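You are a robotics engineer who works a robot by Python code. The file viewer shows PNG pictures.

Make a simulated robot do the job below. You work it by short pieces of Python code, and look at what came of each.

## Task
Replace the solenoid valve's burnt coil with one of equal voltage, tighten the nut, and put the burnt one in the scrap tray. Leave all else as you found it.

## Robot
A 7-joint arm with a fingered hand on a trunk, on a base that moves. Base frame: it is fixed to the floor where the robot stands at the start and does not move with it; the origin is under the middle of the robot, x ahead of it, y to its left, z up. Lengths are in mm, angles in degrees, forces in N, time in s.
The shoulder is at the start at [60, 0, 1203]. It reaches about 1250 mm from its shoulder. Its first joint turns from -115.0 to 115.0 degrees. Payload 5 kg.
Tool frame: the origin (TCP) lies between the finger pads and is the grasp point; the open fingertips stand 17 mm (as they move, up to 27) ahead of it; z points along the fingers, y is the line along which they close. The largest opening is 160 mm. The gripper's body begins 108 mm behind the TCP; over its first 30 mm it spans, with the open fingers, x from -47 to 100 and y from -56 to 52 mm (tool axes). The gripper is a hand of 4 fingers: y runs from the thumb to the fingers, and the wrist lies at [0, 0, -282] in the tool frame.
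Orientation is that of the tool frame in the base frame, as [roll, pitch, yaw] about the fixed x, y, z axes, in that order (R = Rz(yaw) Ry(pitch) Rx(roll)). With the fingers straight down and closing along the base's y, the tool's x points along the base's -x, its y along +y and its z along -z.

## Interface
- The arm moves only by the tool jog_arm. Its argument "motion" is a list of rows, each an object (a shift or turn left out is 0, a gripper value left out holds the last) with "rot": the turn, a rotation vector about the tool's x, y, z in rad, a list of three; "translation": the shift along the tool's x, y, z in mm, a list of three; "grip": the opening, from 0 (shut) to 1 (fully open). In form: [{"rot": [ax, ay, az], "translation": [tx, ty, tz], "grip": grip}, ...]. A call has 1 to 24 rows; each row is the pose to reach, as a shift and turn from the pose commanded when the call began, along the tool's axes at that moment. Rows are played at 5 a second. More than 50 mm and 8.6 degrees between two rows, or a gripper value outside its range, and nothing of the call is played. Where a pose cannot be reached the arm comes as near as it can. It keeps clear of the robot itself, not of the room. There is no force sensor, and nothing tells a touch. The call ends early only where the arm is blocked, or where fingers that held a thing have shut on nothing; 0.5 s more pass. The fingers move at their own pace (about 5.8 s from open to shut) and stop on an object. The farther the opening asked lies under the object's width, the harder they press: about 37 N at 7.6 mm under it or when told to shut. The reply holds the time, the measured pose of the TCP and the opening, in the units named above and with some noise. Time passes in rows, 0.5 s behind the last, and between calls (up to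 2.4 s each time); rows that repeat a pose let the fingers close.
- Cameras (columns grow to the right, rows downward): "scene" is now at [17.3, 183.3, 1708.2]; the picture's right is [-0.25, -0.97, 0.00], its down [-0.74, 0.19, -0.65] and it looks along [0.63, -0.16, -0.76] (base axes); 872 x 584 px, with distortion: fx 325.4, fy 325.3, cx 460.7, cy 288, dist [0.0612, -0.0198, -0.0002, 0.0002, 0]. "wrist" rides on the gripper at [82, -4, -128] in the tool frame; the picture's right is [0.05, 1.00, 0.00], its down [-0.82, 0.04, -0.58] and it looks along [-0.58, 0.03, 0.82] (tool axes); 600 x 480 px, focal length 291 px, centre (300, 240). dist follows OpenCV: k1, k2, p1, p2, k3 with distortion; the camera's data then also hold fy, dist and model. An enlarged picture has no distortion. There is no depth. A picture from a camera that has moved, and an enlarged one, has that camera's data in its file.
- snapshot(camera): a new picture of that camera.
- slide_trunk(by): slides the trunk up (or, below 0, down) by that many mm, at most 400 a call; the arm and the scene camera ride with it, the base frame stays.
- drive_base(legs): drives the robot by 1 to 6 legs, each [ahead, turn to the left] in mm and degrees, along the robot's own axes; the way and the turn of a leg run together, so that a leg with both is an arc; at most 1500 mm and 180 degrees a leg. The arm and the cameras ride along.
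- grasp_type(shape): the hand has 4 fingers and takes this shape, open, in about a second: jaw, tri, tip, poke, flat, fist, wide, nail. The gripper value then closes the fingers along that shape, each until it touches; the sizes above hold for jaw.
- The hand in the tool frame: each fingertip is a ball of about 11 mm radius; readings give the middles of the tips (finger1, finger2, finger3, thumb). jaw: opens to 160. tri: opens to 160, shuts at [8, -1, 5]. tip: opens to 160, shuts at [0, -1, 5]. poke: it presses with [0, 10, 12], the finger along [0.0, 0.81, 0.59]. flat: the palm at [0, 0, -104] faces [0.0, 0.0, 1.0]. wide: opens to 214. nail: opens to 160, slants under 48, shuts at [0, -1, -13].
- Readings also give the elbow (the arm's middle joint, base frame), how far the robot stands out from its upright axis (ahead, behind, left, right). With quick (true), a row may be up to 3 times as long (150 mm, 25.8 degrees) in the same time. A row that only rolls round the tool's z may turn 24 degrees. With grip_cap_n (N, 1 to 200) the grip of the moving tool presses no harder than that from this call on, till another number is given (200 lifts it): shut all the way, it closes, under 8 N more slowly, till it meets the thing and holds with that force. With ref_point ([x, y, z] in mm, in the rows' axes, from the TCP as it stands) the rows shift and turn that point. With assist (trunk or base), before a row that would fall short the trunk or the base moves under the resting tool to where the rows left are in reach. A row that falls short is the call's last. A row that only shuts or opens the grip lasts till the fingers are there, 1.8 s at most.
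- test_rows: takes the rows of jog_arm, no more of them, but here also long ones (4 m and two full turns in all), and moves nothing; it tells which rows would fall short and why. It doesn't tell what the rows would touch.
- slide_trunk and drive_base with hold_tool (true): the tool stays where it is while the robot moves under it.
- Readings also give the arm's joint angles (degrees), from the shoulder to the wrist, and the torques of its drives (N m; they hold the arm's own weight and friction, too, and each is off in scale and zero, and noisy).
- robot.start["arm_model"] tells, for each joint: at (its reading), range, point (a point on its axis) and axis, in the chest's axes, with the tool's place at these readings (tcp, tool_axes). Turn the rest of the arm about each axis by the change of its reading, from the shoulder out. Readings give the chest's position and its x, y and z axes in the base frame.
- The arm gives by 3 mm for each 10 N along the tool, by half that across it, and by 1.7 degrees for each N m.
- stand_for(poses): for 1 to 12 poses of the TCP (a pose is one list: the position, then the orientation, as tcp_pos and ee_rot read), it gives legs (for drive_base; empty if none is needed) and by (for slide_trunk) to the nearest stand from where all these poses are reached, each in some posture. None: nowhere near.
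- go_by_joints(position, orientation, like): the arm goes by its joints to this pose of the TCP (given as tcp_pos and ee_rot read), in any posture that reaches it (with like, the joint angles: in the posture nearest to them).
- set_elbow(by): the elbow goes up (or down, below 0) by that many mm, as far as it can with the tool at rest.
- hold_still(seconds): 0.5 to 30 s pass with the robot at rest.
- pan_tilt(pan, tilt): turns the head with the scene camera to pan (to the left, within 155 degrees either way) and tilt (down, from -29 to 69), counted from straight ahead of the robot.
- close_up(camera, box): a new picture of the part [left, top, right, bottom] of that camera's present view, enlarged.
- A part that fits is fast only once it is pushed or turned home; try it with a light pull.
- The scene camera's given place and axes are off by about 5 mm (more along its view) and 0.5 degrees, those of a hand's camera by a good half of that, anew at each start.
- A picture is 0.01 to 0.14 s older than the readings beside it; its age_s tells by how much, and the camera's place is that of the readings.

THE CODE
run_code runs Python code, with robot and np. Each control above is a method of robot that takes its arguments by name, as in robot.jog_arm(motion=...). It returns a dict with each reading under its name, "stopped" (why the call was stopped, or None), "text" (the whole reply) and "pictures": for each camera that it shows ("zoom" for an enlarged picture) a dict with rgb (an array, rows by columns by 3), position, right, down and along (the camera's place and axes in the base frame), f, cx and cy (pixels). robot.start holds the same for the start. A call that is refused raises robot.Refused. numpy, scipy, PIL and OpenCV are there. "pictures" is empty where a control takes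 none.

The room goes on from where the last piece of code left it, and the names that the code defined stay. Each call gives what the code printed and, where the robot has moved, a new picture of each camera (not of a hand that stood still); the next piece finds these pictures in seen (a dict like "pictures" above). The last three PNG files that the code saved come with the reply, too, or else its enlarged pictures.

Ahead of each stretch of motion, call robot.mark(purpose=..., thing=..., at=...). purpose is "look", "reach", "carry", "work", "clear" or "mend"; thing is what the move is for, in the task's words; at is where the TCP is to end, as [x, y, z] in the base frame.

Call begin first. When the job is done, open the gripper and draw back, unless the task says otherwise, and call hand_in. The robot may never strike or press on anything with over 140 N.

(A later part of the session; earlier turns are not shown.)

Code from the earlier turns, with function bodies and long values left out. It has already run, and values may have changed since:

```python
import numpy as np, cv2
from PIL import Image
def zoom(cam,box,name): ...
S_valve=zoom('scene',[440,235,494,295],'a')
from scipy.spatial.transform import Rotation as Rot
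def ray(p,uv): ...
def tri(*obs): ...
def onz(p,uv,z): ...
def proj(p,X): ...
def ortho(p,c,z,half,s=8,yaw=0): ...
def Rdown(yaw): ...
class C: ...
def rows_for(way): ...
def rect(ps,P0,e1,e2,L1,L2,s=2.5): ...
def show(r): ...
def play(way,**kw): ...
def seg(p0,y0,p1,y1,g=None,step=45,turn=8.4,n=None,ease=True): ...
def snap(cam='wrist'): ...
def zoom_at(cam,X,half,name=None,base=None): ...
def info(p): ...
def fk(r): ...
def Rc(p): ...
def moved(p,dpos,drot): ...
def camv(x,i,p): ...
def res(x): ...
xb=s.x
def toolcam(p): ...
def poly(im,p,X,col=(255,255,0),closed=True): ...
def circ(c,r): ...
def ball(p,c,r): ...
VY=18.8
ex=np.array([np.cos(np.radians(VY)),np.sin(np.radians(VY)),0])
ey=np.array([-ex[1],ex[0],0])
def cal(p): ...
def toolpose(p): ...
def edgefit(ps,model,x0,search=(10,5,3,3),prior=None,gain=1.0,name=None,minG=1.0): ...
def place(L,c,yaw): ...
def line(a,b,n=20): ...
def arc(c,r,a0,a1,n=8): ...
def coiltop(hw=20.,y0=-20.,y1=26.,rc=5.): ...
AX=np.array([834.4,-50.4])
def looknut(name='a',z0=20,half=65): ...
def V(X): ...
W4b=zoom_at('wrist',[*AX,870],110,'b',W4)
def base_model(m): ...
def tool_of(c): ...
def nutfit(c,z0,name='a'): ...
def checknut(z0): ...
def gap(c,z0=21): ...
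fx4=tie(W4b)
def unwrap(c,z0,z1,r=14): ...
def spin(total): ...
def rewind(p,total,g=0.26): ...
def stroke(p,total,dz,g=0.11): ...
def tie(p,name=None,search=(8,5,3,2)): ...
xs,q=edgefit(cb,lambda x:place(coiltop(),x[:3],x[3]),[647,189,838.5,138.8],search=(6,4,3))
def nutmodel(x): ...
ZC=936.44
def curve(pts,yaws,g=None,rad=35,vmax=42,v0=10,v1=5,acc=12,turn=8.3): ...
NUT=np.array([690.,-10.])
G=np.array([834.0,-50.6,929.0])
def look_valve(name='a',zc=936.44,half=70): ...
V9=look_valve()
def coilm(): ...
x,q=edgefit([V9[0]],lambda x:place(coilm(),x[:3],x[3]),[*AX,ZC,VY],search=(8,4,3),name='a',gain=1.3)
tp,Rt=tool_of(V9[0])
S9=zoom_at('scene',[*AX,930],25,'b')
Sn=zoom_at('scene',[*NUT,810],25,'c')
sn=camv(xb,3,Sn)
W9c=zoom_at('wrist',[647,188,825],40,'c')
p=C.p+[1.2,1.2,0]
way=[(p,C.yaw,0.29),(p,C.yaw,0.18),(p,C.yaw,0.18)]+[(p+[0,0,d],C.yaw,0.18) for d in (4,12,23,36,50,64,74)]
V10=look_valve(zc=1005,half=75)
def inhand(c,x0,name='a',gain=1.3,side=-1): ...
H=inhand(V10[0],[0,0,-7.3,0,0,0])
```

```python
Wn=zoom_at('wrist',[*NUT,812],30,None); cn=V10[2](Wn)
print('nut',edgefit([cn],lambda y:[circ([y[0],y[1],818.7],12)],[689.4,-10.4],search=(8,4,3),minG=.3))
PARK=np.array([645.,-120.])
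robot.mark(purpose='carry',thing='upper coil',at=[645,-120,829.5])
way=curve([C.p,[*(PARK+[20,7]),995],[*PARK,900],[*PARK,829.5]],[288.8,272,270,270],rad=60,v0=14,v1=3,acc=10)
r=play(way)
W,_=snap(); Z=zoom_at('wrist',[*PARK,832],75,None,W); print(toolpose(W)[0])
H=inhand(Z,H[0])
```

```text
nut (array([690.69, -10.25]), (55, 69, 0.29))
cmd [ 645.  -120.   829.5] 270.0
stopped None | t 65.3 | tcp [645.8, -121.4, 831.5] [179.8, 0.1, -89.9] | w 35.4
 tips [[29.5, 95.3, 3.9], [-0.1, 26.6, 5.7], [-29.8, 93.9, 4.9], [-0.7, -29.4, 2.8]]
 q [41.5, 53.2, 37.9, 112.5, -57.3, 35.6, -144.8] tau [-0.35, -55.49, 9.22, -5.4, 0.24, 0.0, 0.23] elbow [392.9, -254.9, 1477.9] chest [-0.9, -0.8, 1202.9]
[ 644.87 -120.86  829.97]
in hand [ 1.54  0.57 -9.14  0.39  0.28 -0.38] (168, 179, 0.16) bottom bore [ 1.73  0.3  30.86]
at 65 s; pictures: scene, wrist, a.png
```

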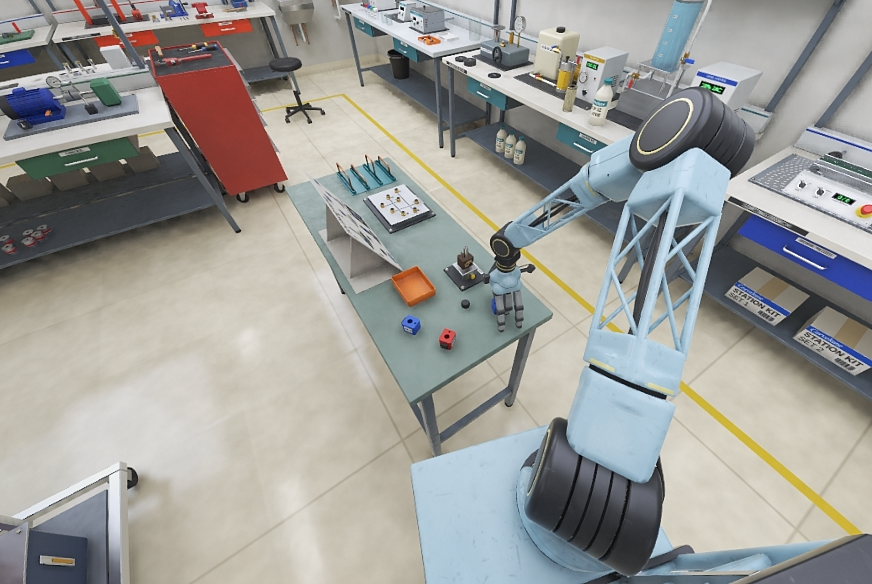

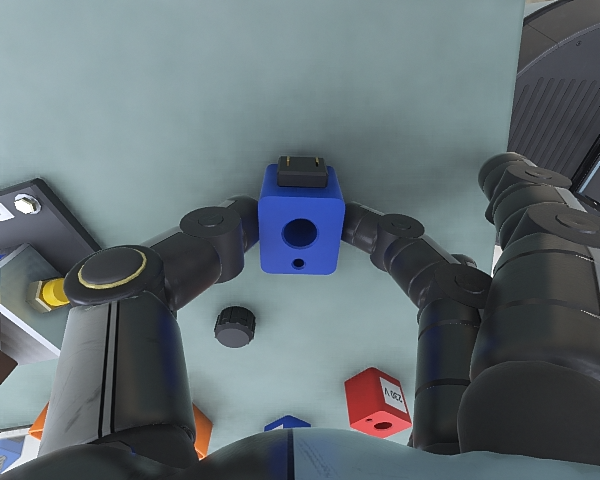

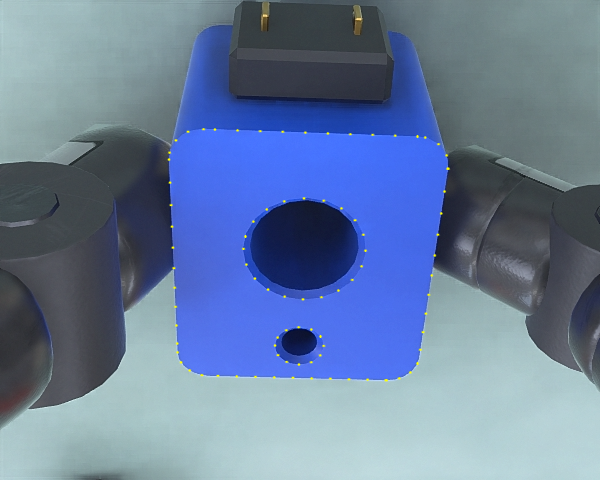

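```python
S11=zoom_at('scene',[*AX,905],28,'b')
robot.mark(purpose='clear',thing='upper coil',at=[645,-120,829.5])
r=play([(C.p,C.yaw,0.34)])
W,_=snap(); Z=zoom_at('wrist',[*PARK,832],75,None,W)
xp,q=edgefit([cal(Z)],lambda x:place(coilm(),x[:3],x[3]),[644.3,-122.3,839,0],search=(12,6,4,3)); print('parked',xp,q)
G=np.array([834.7,-49.9,888.5])
robot.mark(purpose='reach',thing='burnt coil',at=[float(v) for v in G])
way=curve([C.p,[*PARK,900],[*(PARK+[30,11]),1005],[*G[:2],1005],G],[270,270,276,288.8,288.8],g=0.34,v0=14,v1=5,acc=12)
r=play(way)
V12=look_valve(zc=905)
x,q=edgefit([V12[0]],lambda x:place(coiltop(),x[:3],x[3]),[*AX,ZC-40,VY],search=(8,4,3),name='a',gain=1.3); tp,Rt=tool_of(V12[0]); print(x,q,Rt.inv().apply(x[:3]-tp))
```

```text
cmd [ 645.  -120.   829.5] 270.0
stopped None | t 67.0 | tcp [646.7, -120.2, 830.4] [179.9, 0.1, -89.9] | w 55.8
 tips [[29.9, 124.7, -15.3], [-0.8, 37.9, 6.3], [-29.5, 124.2, -14.3], [-0.1, -40.1, 2.8]]
 q [41.4, 53.3, 37.7, 112.5, -57.4, 35.5, -144.6] tau [-0.92, -56.37, 9.25, -4.57, 0.24, -0.05, 0.19] elbow [393.9, -258.2, 1473.8] chest [-1.0, -0.8, 1202.8]
parked [ 644.66 -121.49  839.4     0.38] (158, 176, 0.21)
cmd [834.7 -49.9 888.5] 288.8
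stopped None | t 70.3 | tcp [834.8, -50.6, 889.8] [179.7, -0.1, -71.4] | w 55.4
 tips [[29.9, 124.7, -15.3], [-0.8, 37.9, 6.3], [-30.6, 123.4, -15.0], [-0.1, -40.1, 2.8]]
 q [31.6, 63.4, 47.4, 82.9, -51.7, 57.1, -169.7] tau [-1.21, -66.65, 12.77, -7.69, 0.15, -0.08, 0.19] elbow [470.7, -218.2, 1399.9] chest [0.3, 0.1, 1202.9]
tie [0.31 1.48 0.34 0.16] (136, 161, 0.22)
tool [833.03 -49.98 888.09] [179.86  -0.06 -71.52]
[834.35 -50.87 896.53  18.91] (102, 110, 0.08) [ 1.27 -0.95 -8.44]
at 70 s; pictures: scene, wrist, b.png, a.png
```

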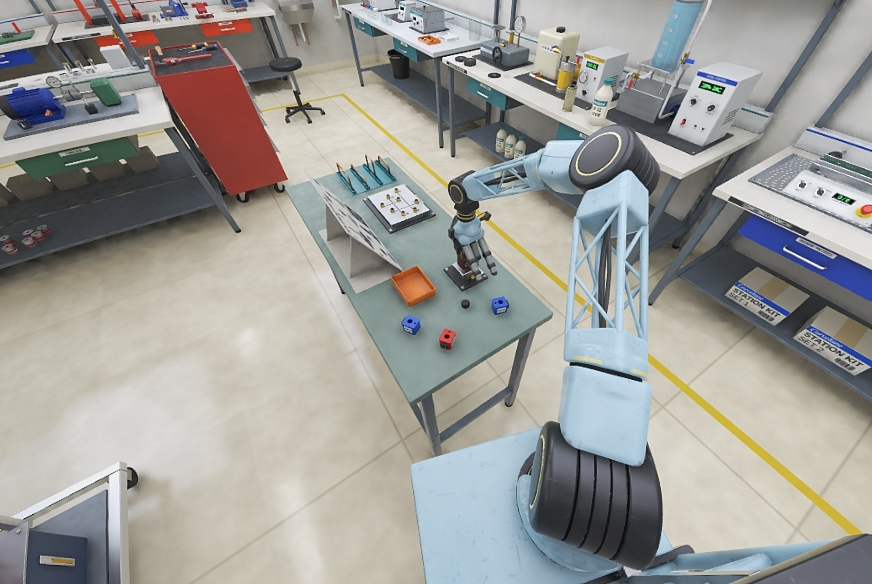

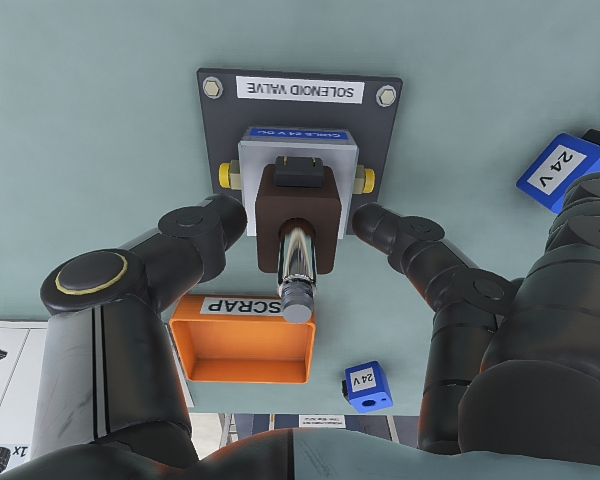

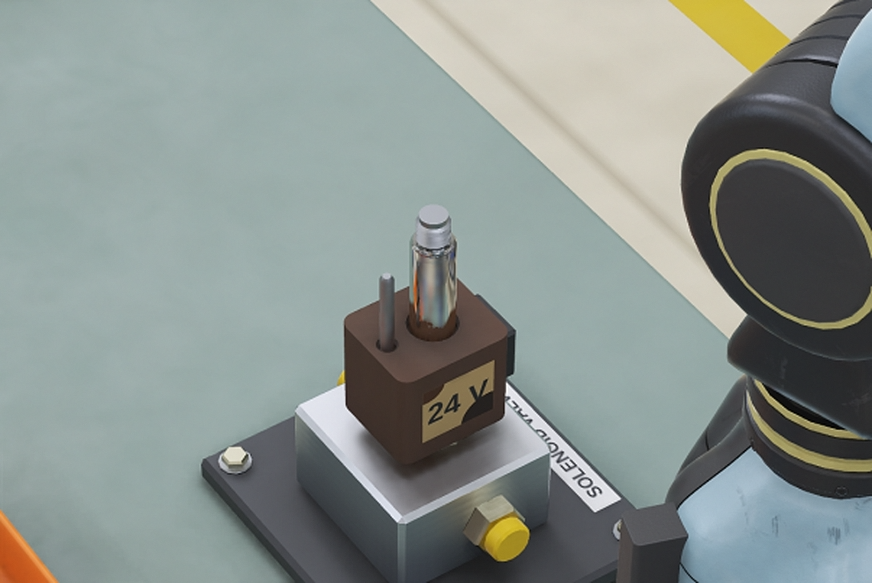

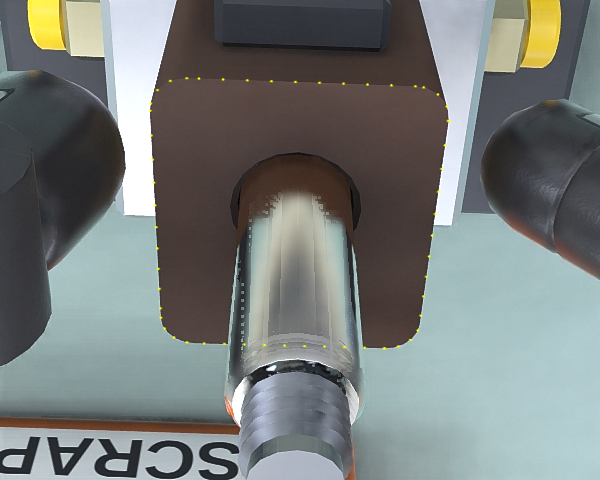

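```python
TR=np.array([810.,148.])
p=C.p+[0.5,0,0]
print(robot.test_rows(motion=rows_for([(p+[0,0,115],288.8,None),([*TR,1000],288.8,None),([*TR,833],288.8,None)]))['text'])
robot.mark(purpose='carry',thing='burnt coil',at=[810,148,833])
way=[(p,C.yaw,0.29),(p,C.yaw,0.18),(p,C.yaw,0.18)]+[(p+[0,0,d],C.yaw,0.18) for d in (4,12,24,39,55,71,87,102,112)]
r=play(way)
V13=look_valve(zc=1003,half=75)
H=inhand(V13[0],[1.3,0.3,-9,0,0,0],gain=2)
S13=zoom_at('scene',[*AX,920],30,'b')
```

```text
every row is in reach
fingertips at the last pose, as now bent (base frame): [[702.0, 80.0, 849.0], [774.0, 136.0, 828.0], [683.0, 137.0, 849.0], [848.0, 161.0, 830.0]]
cmd [ 835.2  -49.9 1000.5] 288.8
stopped None | t 74.4 | tcp [835.0, -50.1, 1001.4] [179.7, -0.1, -71.4] | w 36.0
 tips [[30.0, 95.1, 3.7], [0.0, 26.4, 5.2], [-29.6, 95.4, 3.6], [0.5, -29.6, 2.8]]
 q [33.8, 56.7, 52.3, 82.1, -47.1, 64.7, -172.2] tau [-0.6, -65.2, 13.95, -9.85, 0.28, 0.2, 0.12] elbow [439.3, -211.5, 1455.1] chest [0.5, -0.0, 1202.9]
tie [-0.35  0.89  1.77  0.17] (162, 174, 0.15)
tool [834.49 -49.91 999.89] [179.83   0.03 -71.54]
in hand [  0.94   0.29 -10.27   0.61   0.2   -0.44] (164, 177, 0.17) bottom bore [ 1.08 -0.14 29.73]
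at 74 s; pictures: scene, wrist, a.png, b.png
```

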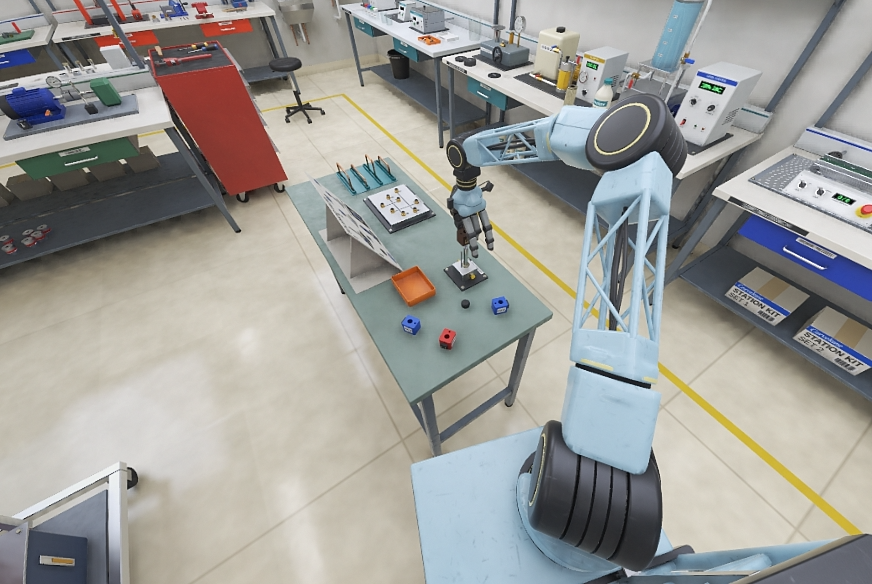

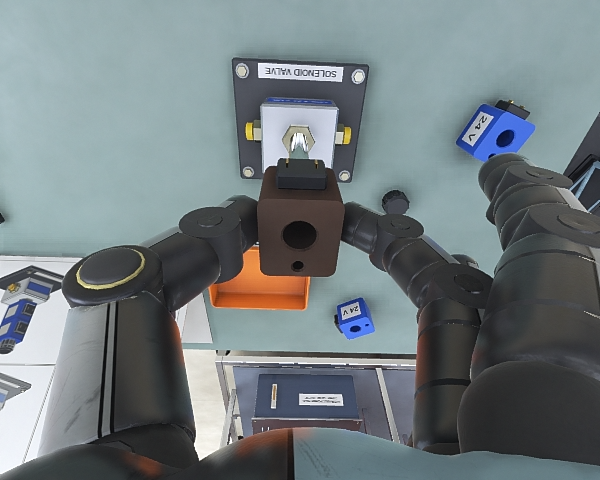

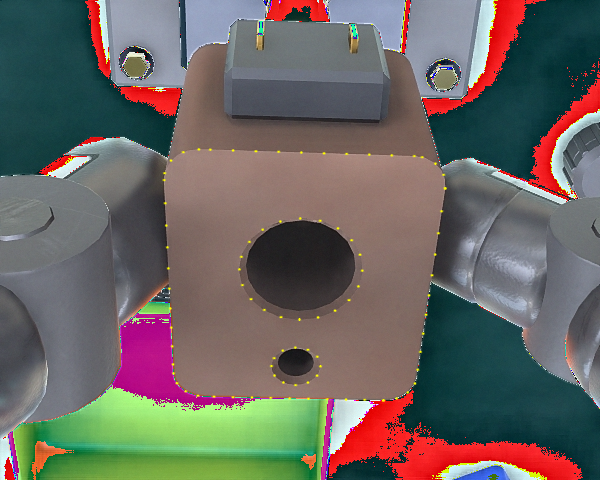

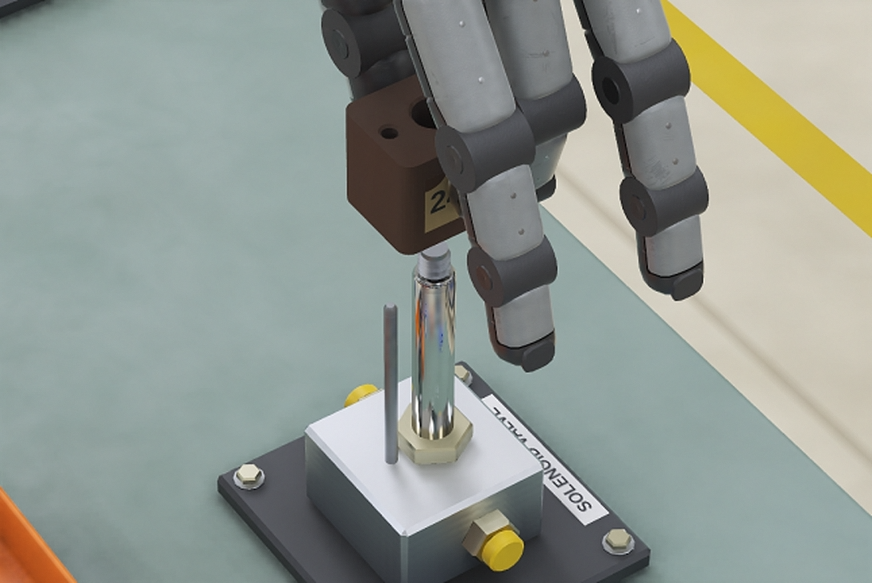

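```python
robot.mark(purpose='carry',thing='burnt coil',at=[810,148,831.3])
way=curve([C.p,[*(TR+[2,-12]),995],[*TR,900],[*TR,831.3]],[288.8]*4,rad=60,v0=14,v1=3,acc=10)
r=play(way)
W,_=snap(); Z=zoom_at('wrist',[*TR,834],75,None,W); print(toolpose(W)[0])
H=inhand(Z,H[0],gain=1.5)
S14=zoom_at('scene',[*TR,830],40,'b')
```

```text
cmd [810.  148.  831.3] 288.8
stopped None | t 77.1 | tcp [811.8, 147.7, 833.9] [179.7, 0.0, -71.3] | w 36.3
 tips [[30.0, 95.1, 3.7], [0.0, 26.4, 5.2], [-29.6, 95.4, 3.6], [0.5, -29.6, 2.8]]
 q [16.0, 66.4, 44.7, 83.9, -54.0, 53.0, -153.2] tau [-1.17, -63.54, 11.94, -6.13, 0.19, -0.36, 0.24] elbow [518.4, -96.5, 1371.0] chest [-0.2, 0.1, 1202.8]
[811.13 148.38 833.8 ]
in hand [  0.97   0.23 -10.48   0.23  -0.06  -0.46] (166, 177, 0.15) bottom bore [ 0.92  0.07 29.52]
at 77 s; pictures: scene, wrist, a.png, b.png
```

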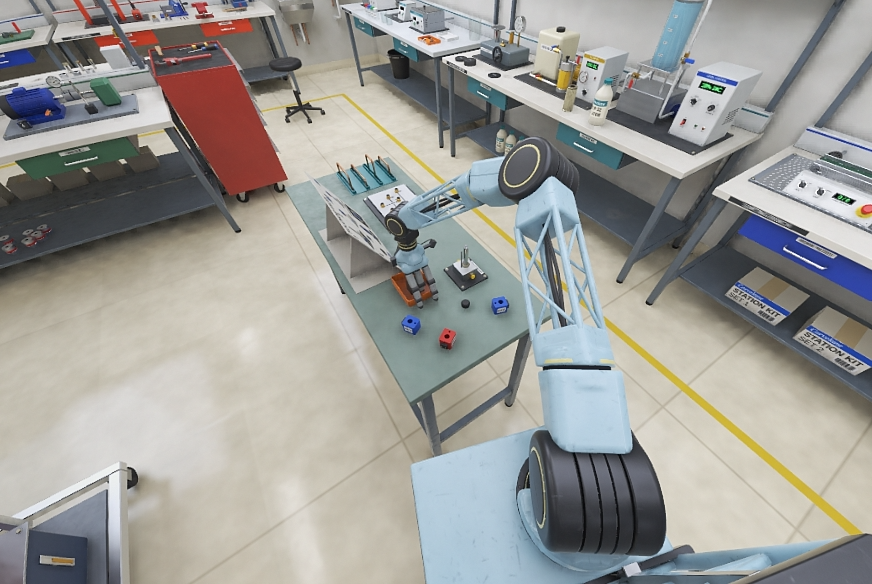

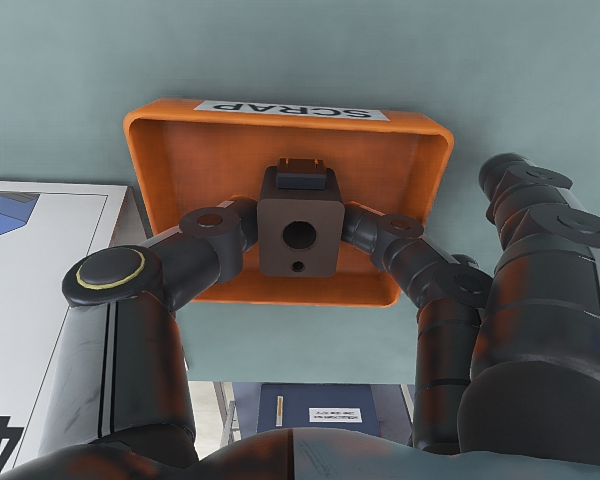

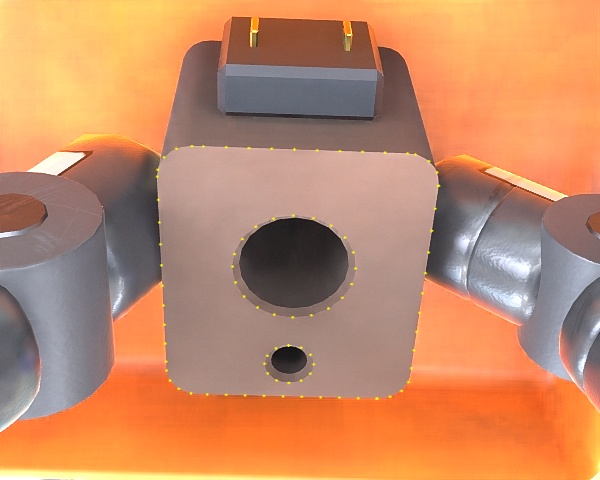

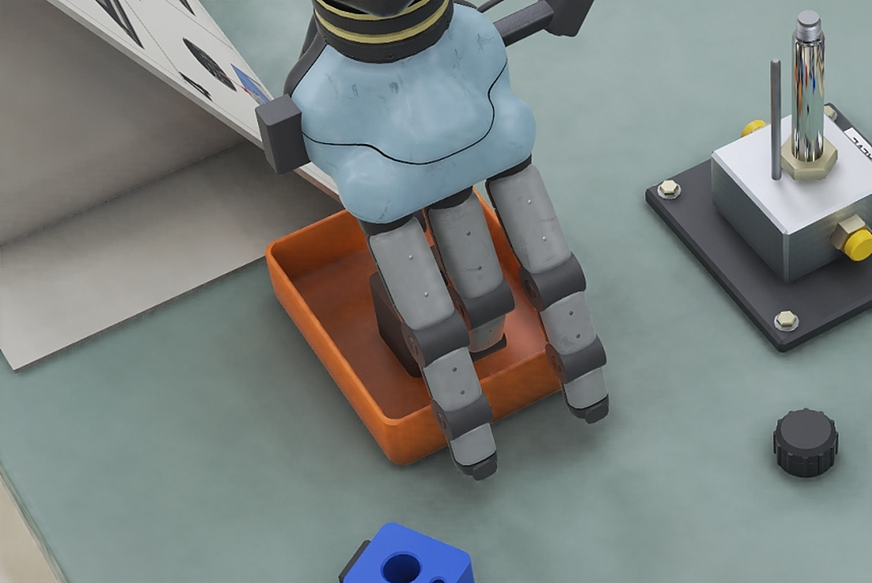

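```python
robot.mark(purpose='clear',thing='burnt coil',at=[810,148,832])
r=play([(C.p,C.yaw,0.32)])
SP=np.array([647.0,188.7])
robot.mark(purpose='reach',thing='new 24 V coil',at=[647,188.7,831.5])
way=curve([C.p,[*TR,915],[*SP,915],[*SP,831.5]],[288.8,288.8,229,229],g=None,v0=12,v1=5,acc=12)
way=[(p,y,0.32 if i<2 else 0.35) for i,(p,y,g) in enumerate(way)]
r=play(way)
W,_=snap(); Z=zoom_at('wrist',[*SP,828],80,None,W); print(toolpose(W)[0])
H=inhand(Z,[0,0,-7.5,0,0,0],side=1)
```

```text
cmd [810.  148.  831.3] 288.8
stopped None | t 78.8 | tcp [811.7, 147.4, 832.4] [179.8, 0.0, -71.4] | w 51.6
 tips [[29.8, 121.0, -11.3], [0.1, 36.5, 5.9], [-30.3, 121.5, -12.4], [-0.2, -38.3, 4.4]]
 q [15.9, 66.5, 44.6, 84.0, -54.1, 52.7, -153.1] tau [-0.34, -67.82, 12.88, -6.64, 0.26, -0.03, 0.2] elbow [518.4, -96.5, 1371.0] chest [0.3, 0.2, 1202.6]
cmd [647.  188.7 831.5] 229.0
stopped None | t 82.1 | tcp [648.2, 187.0, 832.1] [179.7, -0.1, -131.1] | w 56.1
 tips [[30.3, 122.5, -12.3], [0.4, 39.1, 7.0], [-30.3, 121.5, -12.4], [-0.2, -40.1, 4.3]]
 q [5.5, 50.9, 29.7, 109.6, -45.8, 32.1, -83.6] tau [-0.58, -57.79, 7.17, -5.28, 0.09, -0.21, 0.08] elbow [471.0, -17.7, 1489.5] chest [0.3, 0.4, 1202.4]
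[647.69 189.13 831.04]
in hand [-0.01  0.98 -8.8   0.19 -0.08 -0.24] (190, 198, 0.15) bottom bore [-0.06  0.84 31.2 ]
at 82 s; pictures: scene, wrist, a.png
```

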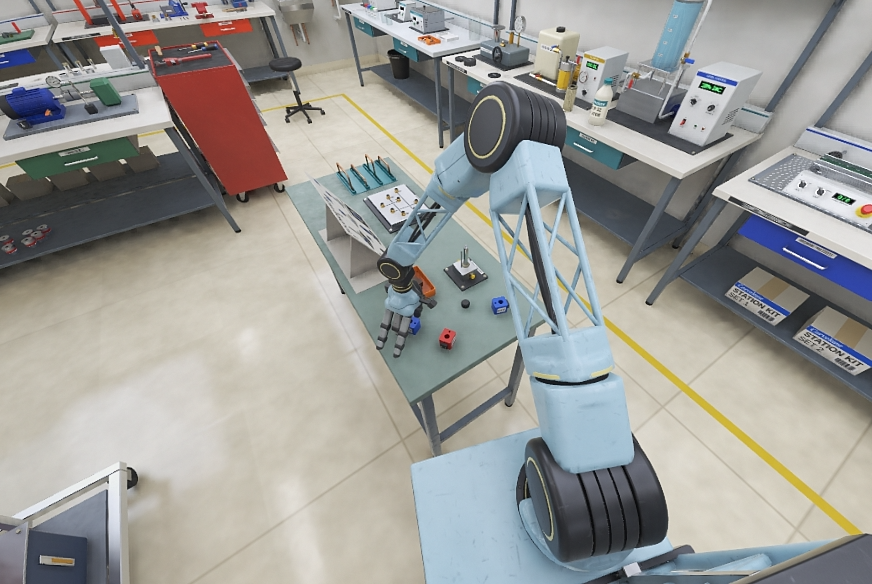

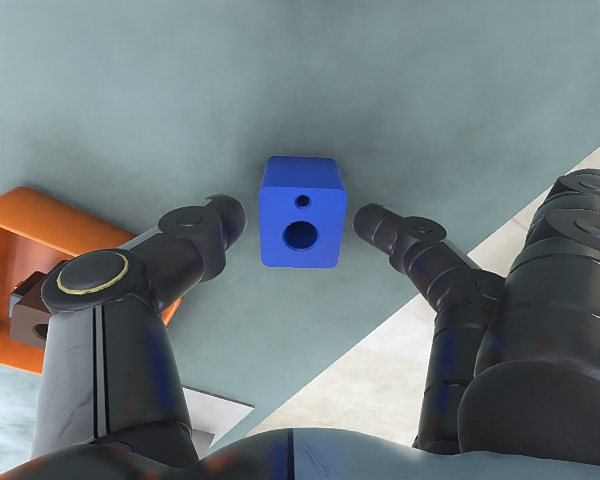

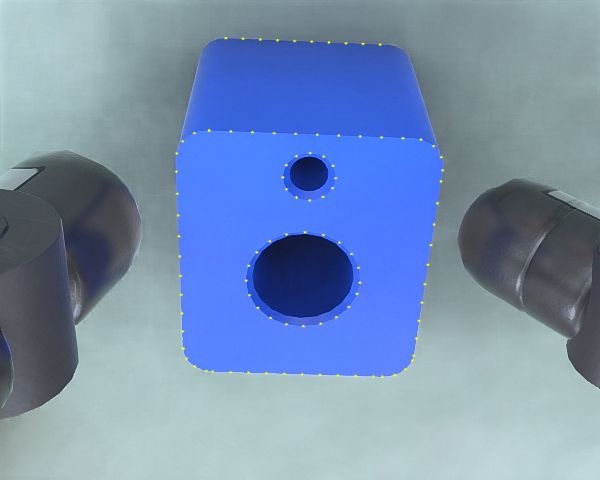

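```python
robot.mark(purpose='carry',thing='new 24 V coil',at=[834.4,-50.5,887])
r=play([(C.p,C.yaw,0.18),(C.p,C.yaw,0.18)])
A=np.array([834.3,-50.6])
way=curve([C.p,[*SP,880],[720,95,1010],[*A,1020],[*A,986]],[229,229,175,109,109],rad=40,v0=10,v1=6,acc=12)
print(len(way))
r=play(way)
def align(H0,name='a'):
    W,_=snap(); Wb=zoom_at('wrist',[*AX,850],105,None,W); tp0,_=toolpose(W); Wa=zoom_at('wrist',tp0+[0,0,-8],85,None,W)
    fx=tie(Wb,'b'); tp,Rt=tool_of(fx(Wa)); print('tool',tp,Rt.as_euler('xyz',degrees=True))
    x,Rn=inhand(Wa,H0,side=1,name=name)
    w=lambda l: tp+Rt.apply(x[:3]+Rn.apply(l))
    print('valve frame: top bore',V(w([0,0,0])),'bottom bore',V(w([0,0,-40])),'bottom hole',V(w([0,19,-40])))
    return x,fx,w
Hx,fx,w=align([0,0.5,-9.5,0,0,0])
S15=zoom_at('scene',[*AX,945],28,'c')
```

```text
cmd [647.  188.7 831.5] 229.0
stopped None | t 83.6 | tcp [648.2, 186.9, 831.8] [179.7, 0.0, -131.1] | w 36.8
 tips [[30.0, 109.6, -2.4], [-0.2, 26.6, 4.7], [-29.9, 106.7, -0.9], [-0.3, -28.8, 3.3]]
 q [5.5, 50.9, 29.6, 109.6, -45.9, 32.1, -83.6] tau [-1.05, -58.66, 8.07, -6.93, 0.28, -0.18, 0.09] elbow [471.0, -17.7, 1489.5] chest [0.3, 0.3, 1202.4]
19
cmd [834.3 -50.6 986. ] 109.0
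stopped None | t 88.0 | tcp [835.4, -50.8, 986.2] [-180.0, -0.1, 109.2] | w 36.9
 tips [[30.3, 106.4, 0.7], [-0.2, 26.6, 4.7], [-30.0, 95.1, 3.6], [-0.2, -27.9, 3.0]]
 q [10.8, 46.5, 11.2, 82.3, -10.2, 52.2, -15.9] tau [-0.71, -69.06, 2.71, -12.17, 0.21, -0.31, 0.19] elbow [445.1, -62.8, 1517.1] chest [-0.6, -0.2, 1204.2]
tie [ 0.64 -0.34  2.64  0.22] (152, 159, 0.16)
tool [834.02 -50.6  983.7 ] [-179.84    0.03  108.93]
in hand [-0.01  1.26 -9.33  0.88 -0.09 -0.15] (189, 199, 0.15) bottom bore [-0.08  0.64 30.66]
valve frame: top bore [  0.86  -0.07 993.03] bottom bore [  0.13  -0.16 953.03] bottom hole [  0.03  18.84 952.99]
at 88 s; pictures: scene, wrist, b.png, a.png, c.png
```

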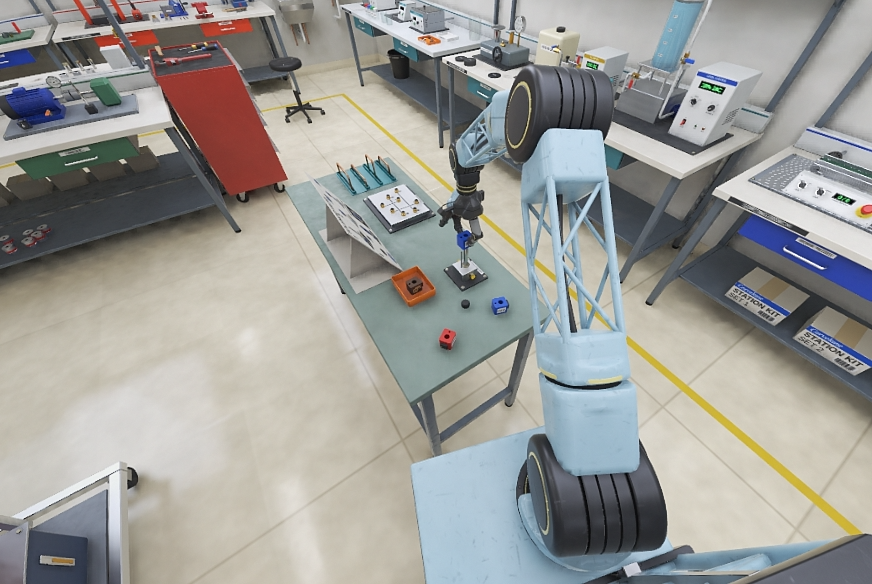

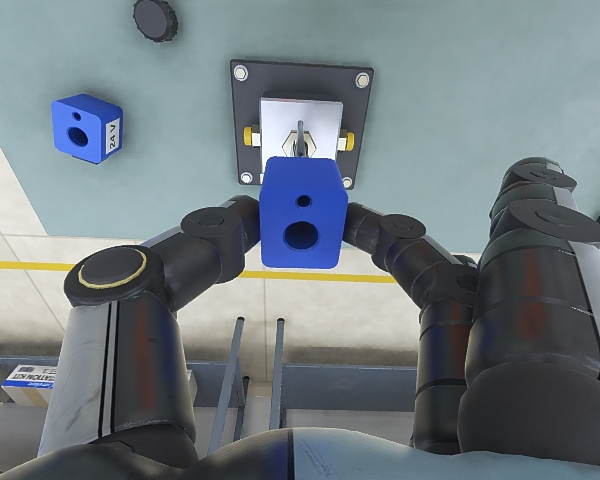

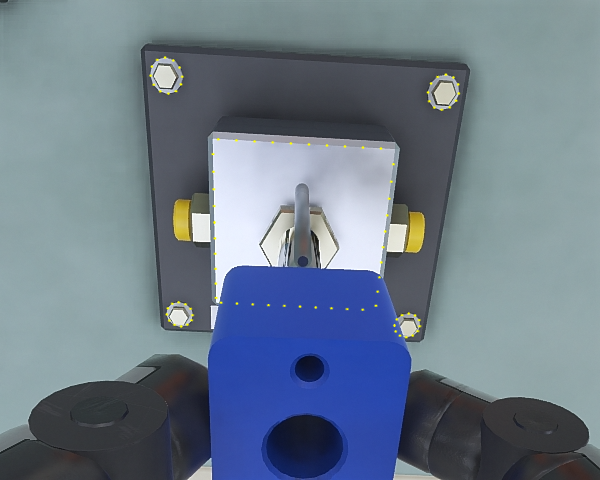

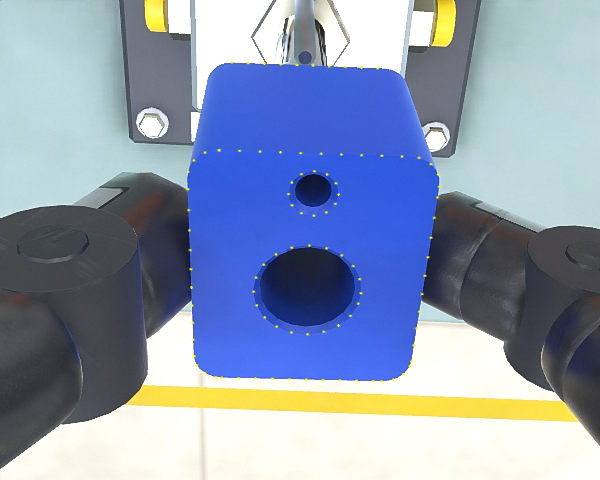

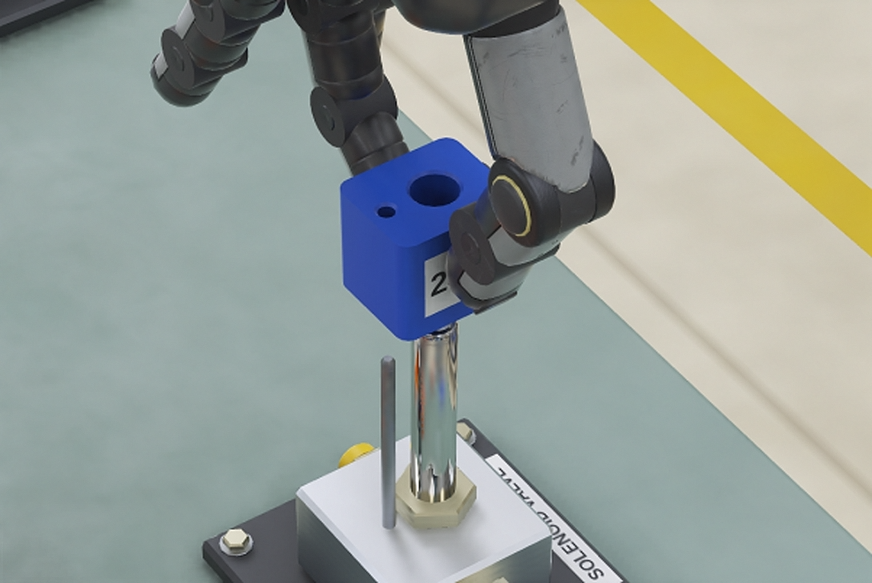

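```python
p=C.p-0.3*ex
way=[(p-[0,0,d],C.yaw-0.1,None) for d in (5,11,16,20,24,27,30,34)]
r=play(way)
Hx,fx,w=align(Hx)
S15=zoom_at('scene',[*AX,925],28,'b')
```

```text
cmd [834.02 -50.7  952.  ] 108.9
stopped None | t 90.0 | tcp [836.0, -50.0, 953.5] [180.0, -0.1, 109.2] | w 36.9
 tips [[30.3, 106.4, 0.7], [-0.2, 26.6, 4.7], [-30.0, 95.1, 3.6], [-0.2, -27.9, 3.0]]
 q [10.5, 48.5, 10.8, 83.0, -10.5, 49.5, -15.7] tau [-0.69, -67.97, 2.29, -10.3, 0.12, 0.14, 0.18] elbow [458.2, -67.1, 1503.8] chest [-0.3, -0.1, 1204.2]
tie [ 0.69  0.86 -0.09  0.21] (155, 171, 0.19)
tool [832.86 -50.73 951.94] [-179.96   -0.04  109.01]
in hand [ 0.02  1.3  -9.39  0.7  -0.2  -0.09] (191, 201, 0.15) bottom bore [-0.12  0.81 30.61]
valve frame: top bore [ -0.26   0.2  961.33] bottom bore [ -0.77   0.09 921.33] bottom hole [ -0.87  19.09 921.28]
at 90 s; pictures: scene, wrist, a.png, b.png
```

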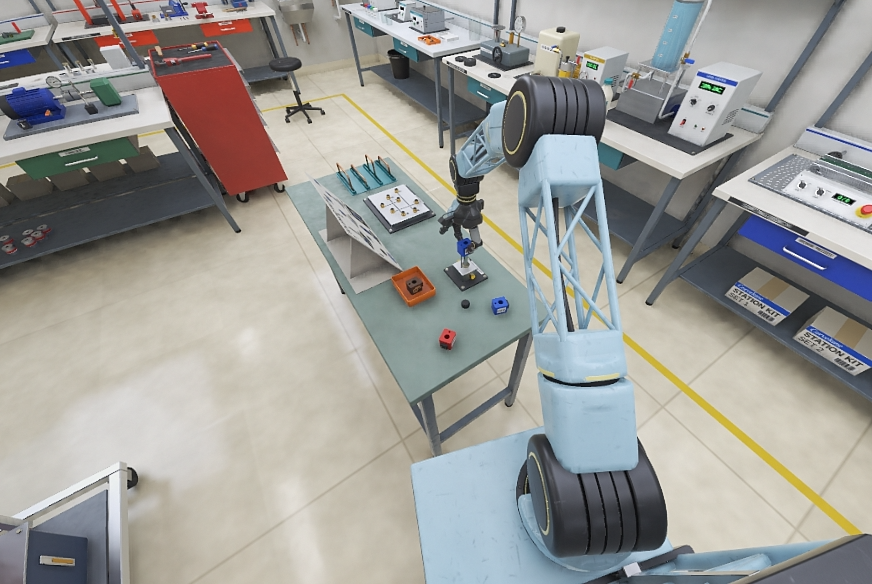

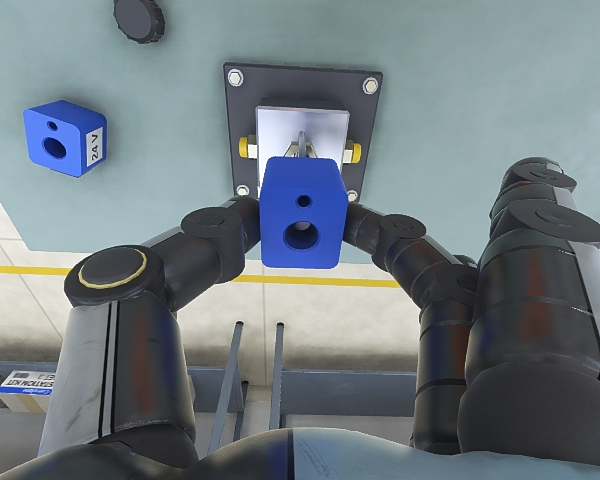

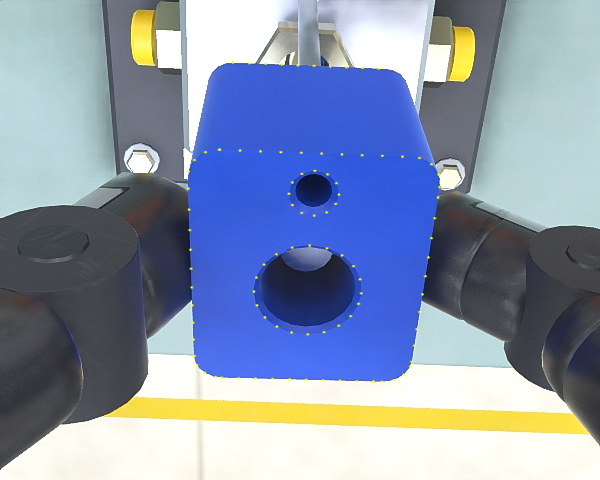

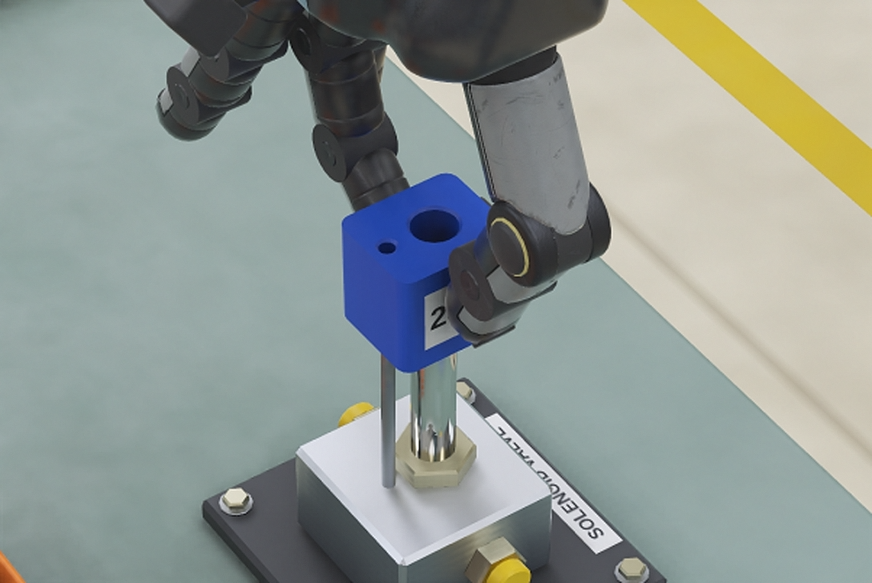

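```python
p=C.p+0.6*ex
way=[(p-[0,0,d],C.yaw,None) for d in (6,15,26,37,47,55,61,65,67.5)]
r=play(way)
Hx,fx,w=align(Hx)
S16=zoom_at('scene',[*AX,895],28,'b')
```

```text
cmd [834.58 -50.5  884.5 ] 108.9
stopped None | t 92.0 | tcp [836.0, -51.1, 888.0] [179.8, 0.0, 109.1] | w 37.0
 tips [[30.3, 106.4, 0.7], [-0.2, 26.6, 4.7], [-30.0, 95.1, 3.6], [-0.2, -27.9, 3.0]]
 q [10.0, 53.3, 9.9, 82.9, -11.1, 44.6, -15.4] tau [0.37, -63.46, 0.28, -9.91, -0.23, -1.13, 0.11] elbow [482.3, -66.4, 1469.4] chest [-1.0, 0.0, 1204.4]
tie [-0.53  0.52  1.37  0.35] (112, 132, 0.23)
tool [833.32 -51.22 887.19] [179.97  -0.03 108.93]
in hand [ 0.08  1.17 -9.7   0.61  0.12 -0.18] (179, 195, 0.2) bottom bore [ 0.16  0.75 30.29]
valve frame: top bore [ -0.12  -0.35 896.89] bottom bore [ -0.52  -0.25 856.89] bottom hole [ -0.63  18.75 856.94]
at 92 s; pictures: scene, wrist, a.png, b.png
```

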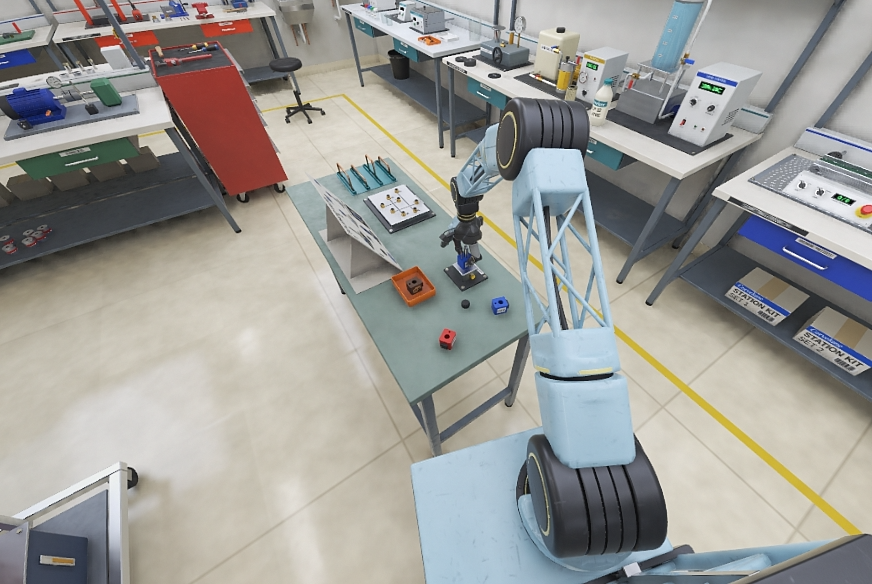

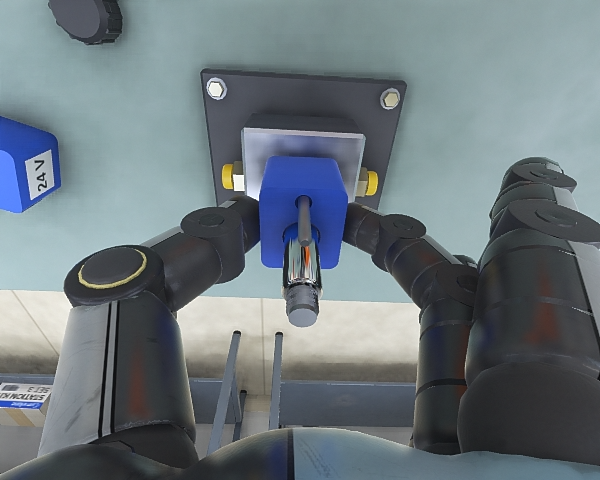

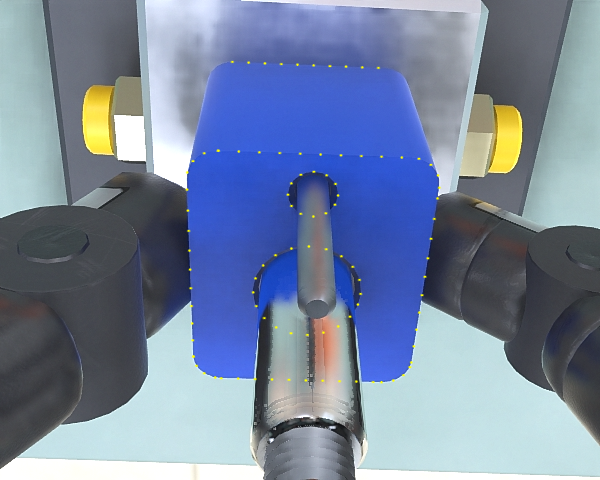

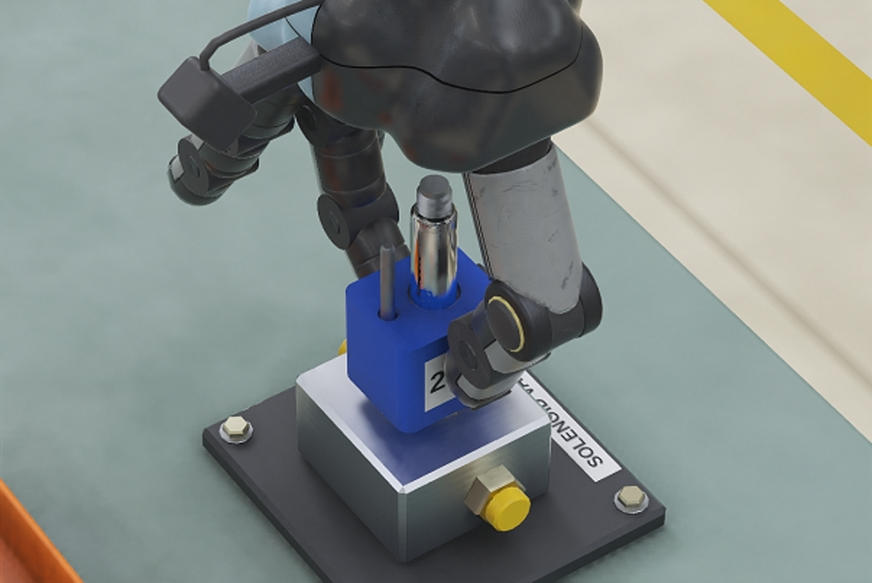

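```python
robot.mark(purpose='clear',thing='new 24 V coil',at=[834.4,-50.5,887])
p=C.p+[0,0,2]
r=play([(p,C.yaw,0.3),(p,C.yaw,0.35)])
PK=np.array([644.4,-121.5])
robot.mark(purpose='reach',thing='upper coil',at=[644.4,-121.5,831.5])
way=curve([C.p,[*C.p[:2],1005],[*(PK+[6,2]),995],[*PK,900],[*PK,831.5]],[C.yaw,C.yaw,90.4,90.4,90.4],v0=12,v1=5,acc=12)
r=play(way)
W,_=snap(); Z=zoom_at('wrist',[*PK,828],80,None,W); print(toolpose(W)[0])
H=inhand(Z,[0,0,-8,0,0,0],side=1)
S17=zoom_at('scene',[*AX,895],28,'b')
```

```text
cmd [834.58 -50.5  886.5 ] 108.9
stopped None | t 93.7 | tcp [835.4, -50.2, 885.9] [179.9, 0.0, 109.2] | w 56.4
 tips [[31.1, 118.4, -7.5], [0.7, 39.2, 5.2], [-29.7, 123.2, -13.6], [0.8, -40.7, 5.0]]
 q [10.0, 53.5, 9.8, 82.8, -11.2, 44.7, -15.3] tau [-1.58, -68.85, 2.81, -10.44, 0.28, -0.24, 0.23] elbow [482.5, -66.3, 1469.1] chest [-0.5, -0.2, 1204.2]
cmd [ 644.4 -121.5  831.5] 90.4
stopped None | t 96.9 | tcp [645.1, -120.5, 831.3] [-179.8, 0.2, 90.3] | w 56.1
 tips [[29.9, 125.2, -15.8], [0.7, 39.2, 5.2], [-30.3, 124.9, -14.8], [0.8, -40.7, 5.0]]
 q [14.8, 45.3, 3.9, 112.6, -7.9, 22.5, -5.1] tau [-0.99, -57.7, 0.74, -6.29, 0.18, -0.24, 0.18] elbow [432.6, -96.8, 1522.6] chest [-0.5, 0.0, 1203.7]
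[ 642.6  -122.1   831.45]
in hand [ 0.59  1.26 -8.27 -0.28  0.16  0.02] (192, 200, 0.15) bottom bore [ 0.7   1.46 31.73]
at 97 s; pictures: scene, wrist, a.png, b.png
```

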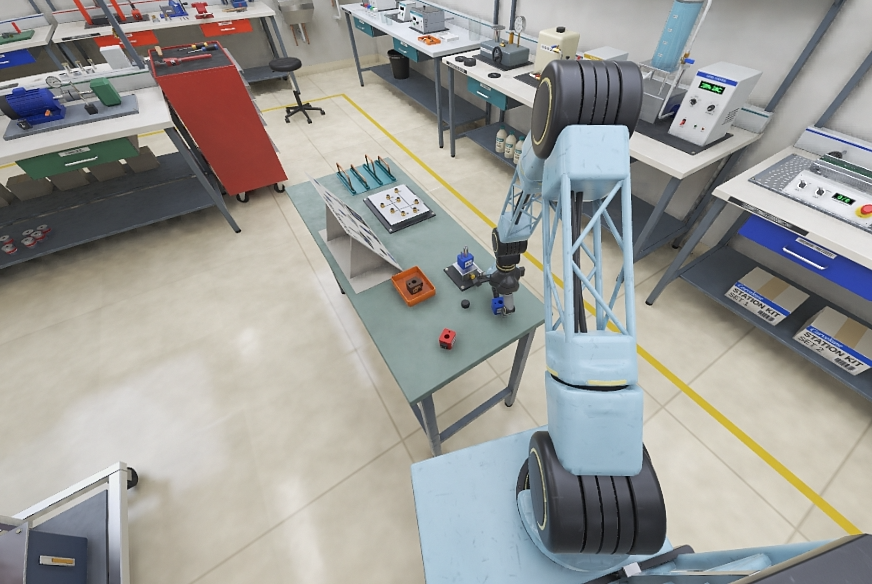

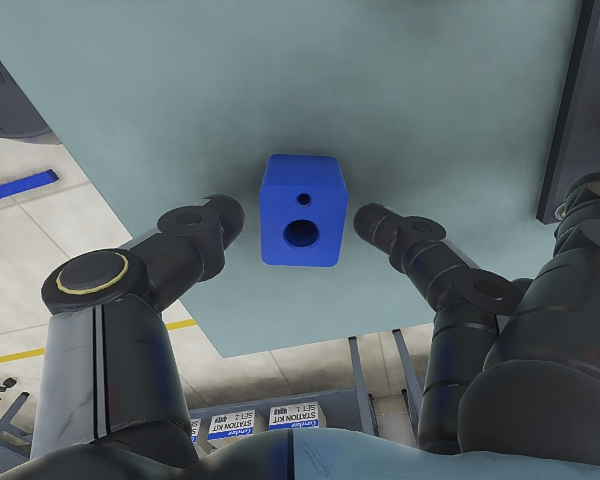

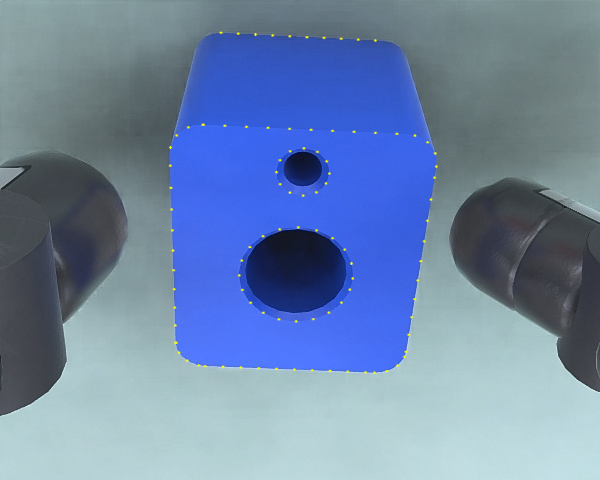

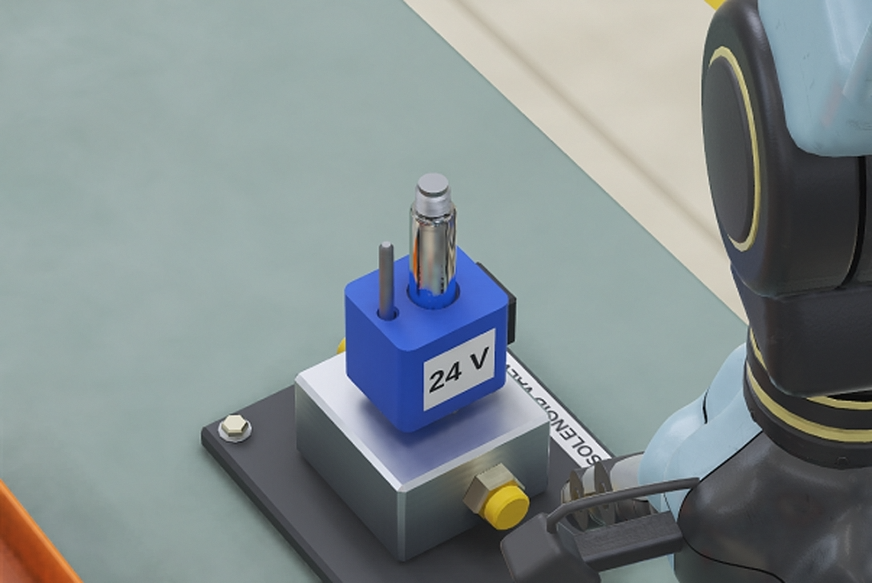

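```python
robot.mark(purpose='carry',thing='upper coil',at=[834.4,-50.5,927.5])
p=C.p+[0.8,0.3,0]
A=np.array([834.6,-50.7])
way=[(p,C.yaw,0.29),(p,C.yaw,0.18),(p,C.yaw,0.18)]+curve([p,[*p[:2],900],[*(PK+[8,3]),1005],[*A,1020],[*A,986]],[90.4,90.4,92,109,109],rad=40,v0=10,v1=6,acc=12)
print(len(way))
r=play(way)
Hx,fx,w=align([0.3,0.8,-9,0,0,0])
S15=zoom_at('scene',[*AX,945],28,'b')
```

```text
16
cmd [834.6 -50.7 986. ] 109.0
stopped None | t 101.7 | tcp [834.4, -49.9, 985.8] [179.9, 0.2, 108.7] | w 35.8
 tips [[30.5, 94.6, 4.3], [0.1, 28.2, 6.5], [-30.2, 94.8, 3.6], [-0.7, -27.9, 3.3]]
 q [10.9, 46.3, 11.4, 82.7, -10.8, 51.9, -15.0] tau [-1.9, -68.27, 2.41, -12.64, 0.36, -0.33, 0.21] elbow [444.5, -65.5, 1519.3] chest [-1.2, -0.4, 1204.0]
tie [0.09 0.84 2.28 0.23] (153, 160, 0.13)
tool [833.56 -51.93 983.59] [-179.95    0.33  108.51]
in hand [ 0.66  1.67 -9.31  0.86  0.14  0.02] (193, 201, 0.15) bottom bore [ 0.76  1.07 30.69]
valve frame: top bore [  0.4   -0.47 992.89] bottom bore [ -0.24  -0.6  952.9 ] bottom hole [ -0.14  18.4  952.84]
at 102 s; pictures: scene, wrist, a.png, b.png
```

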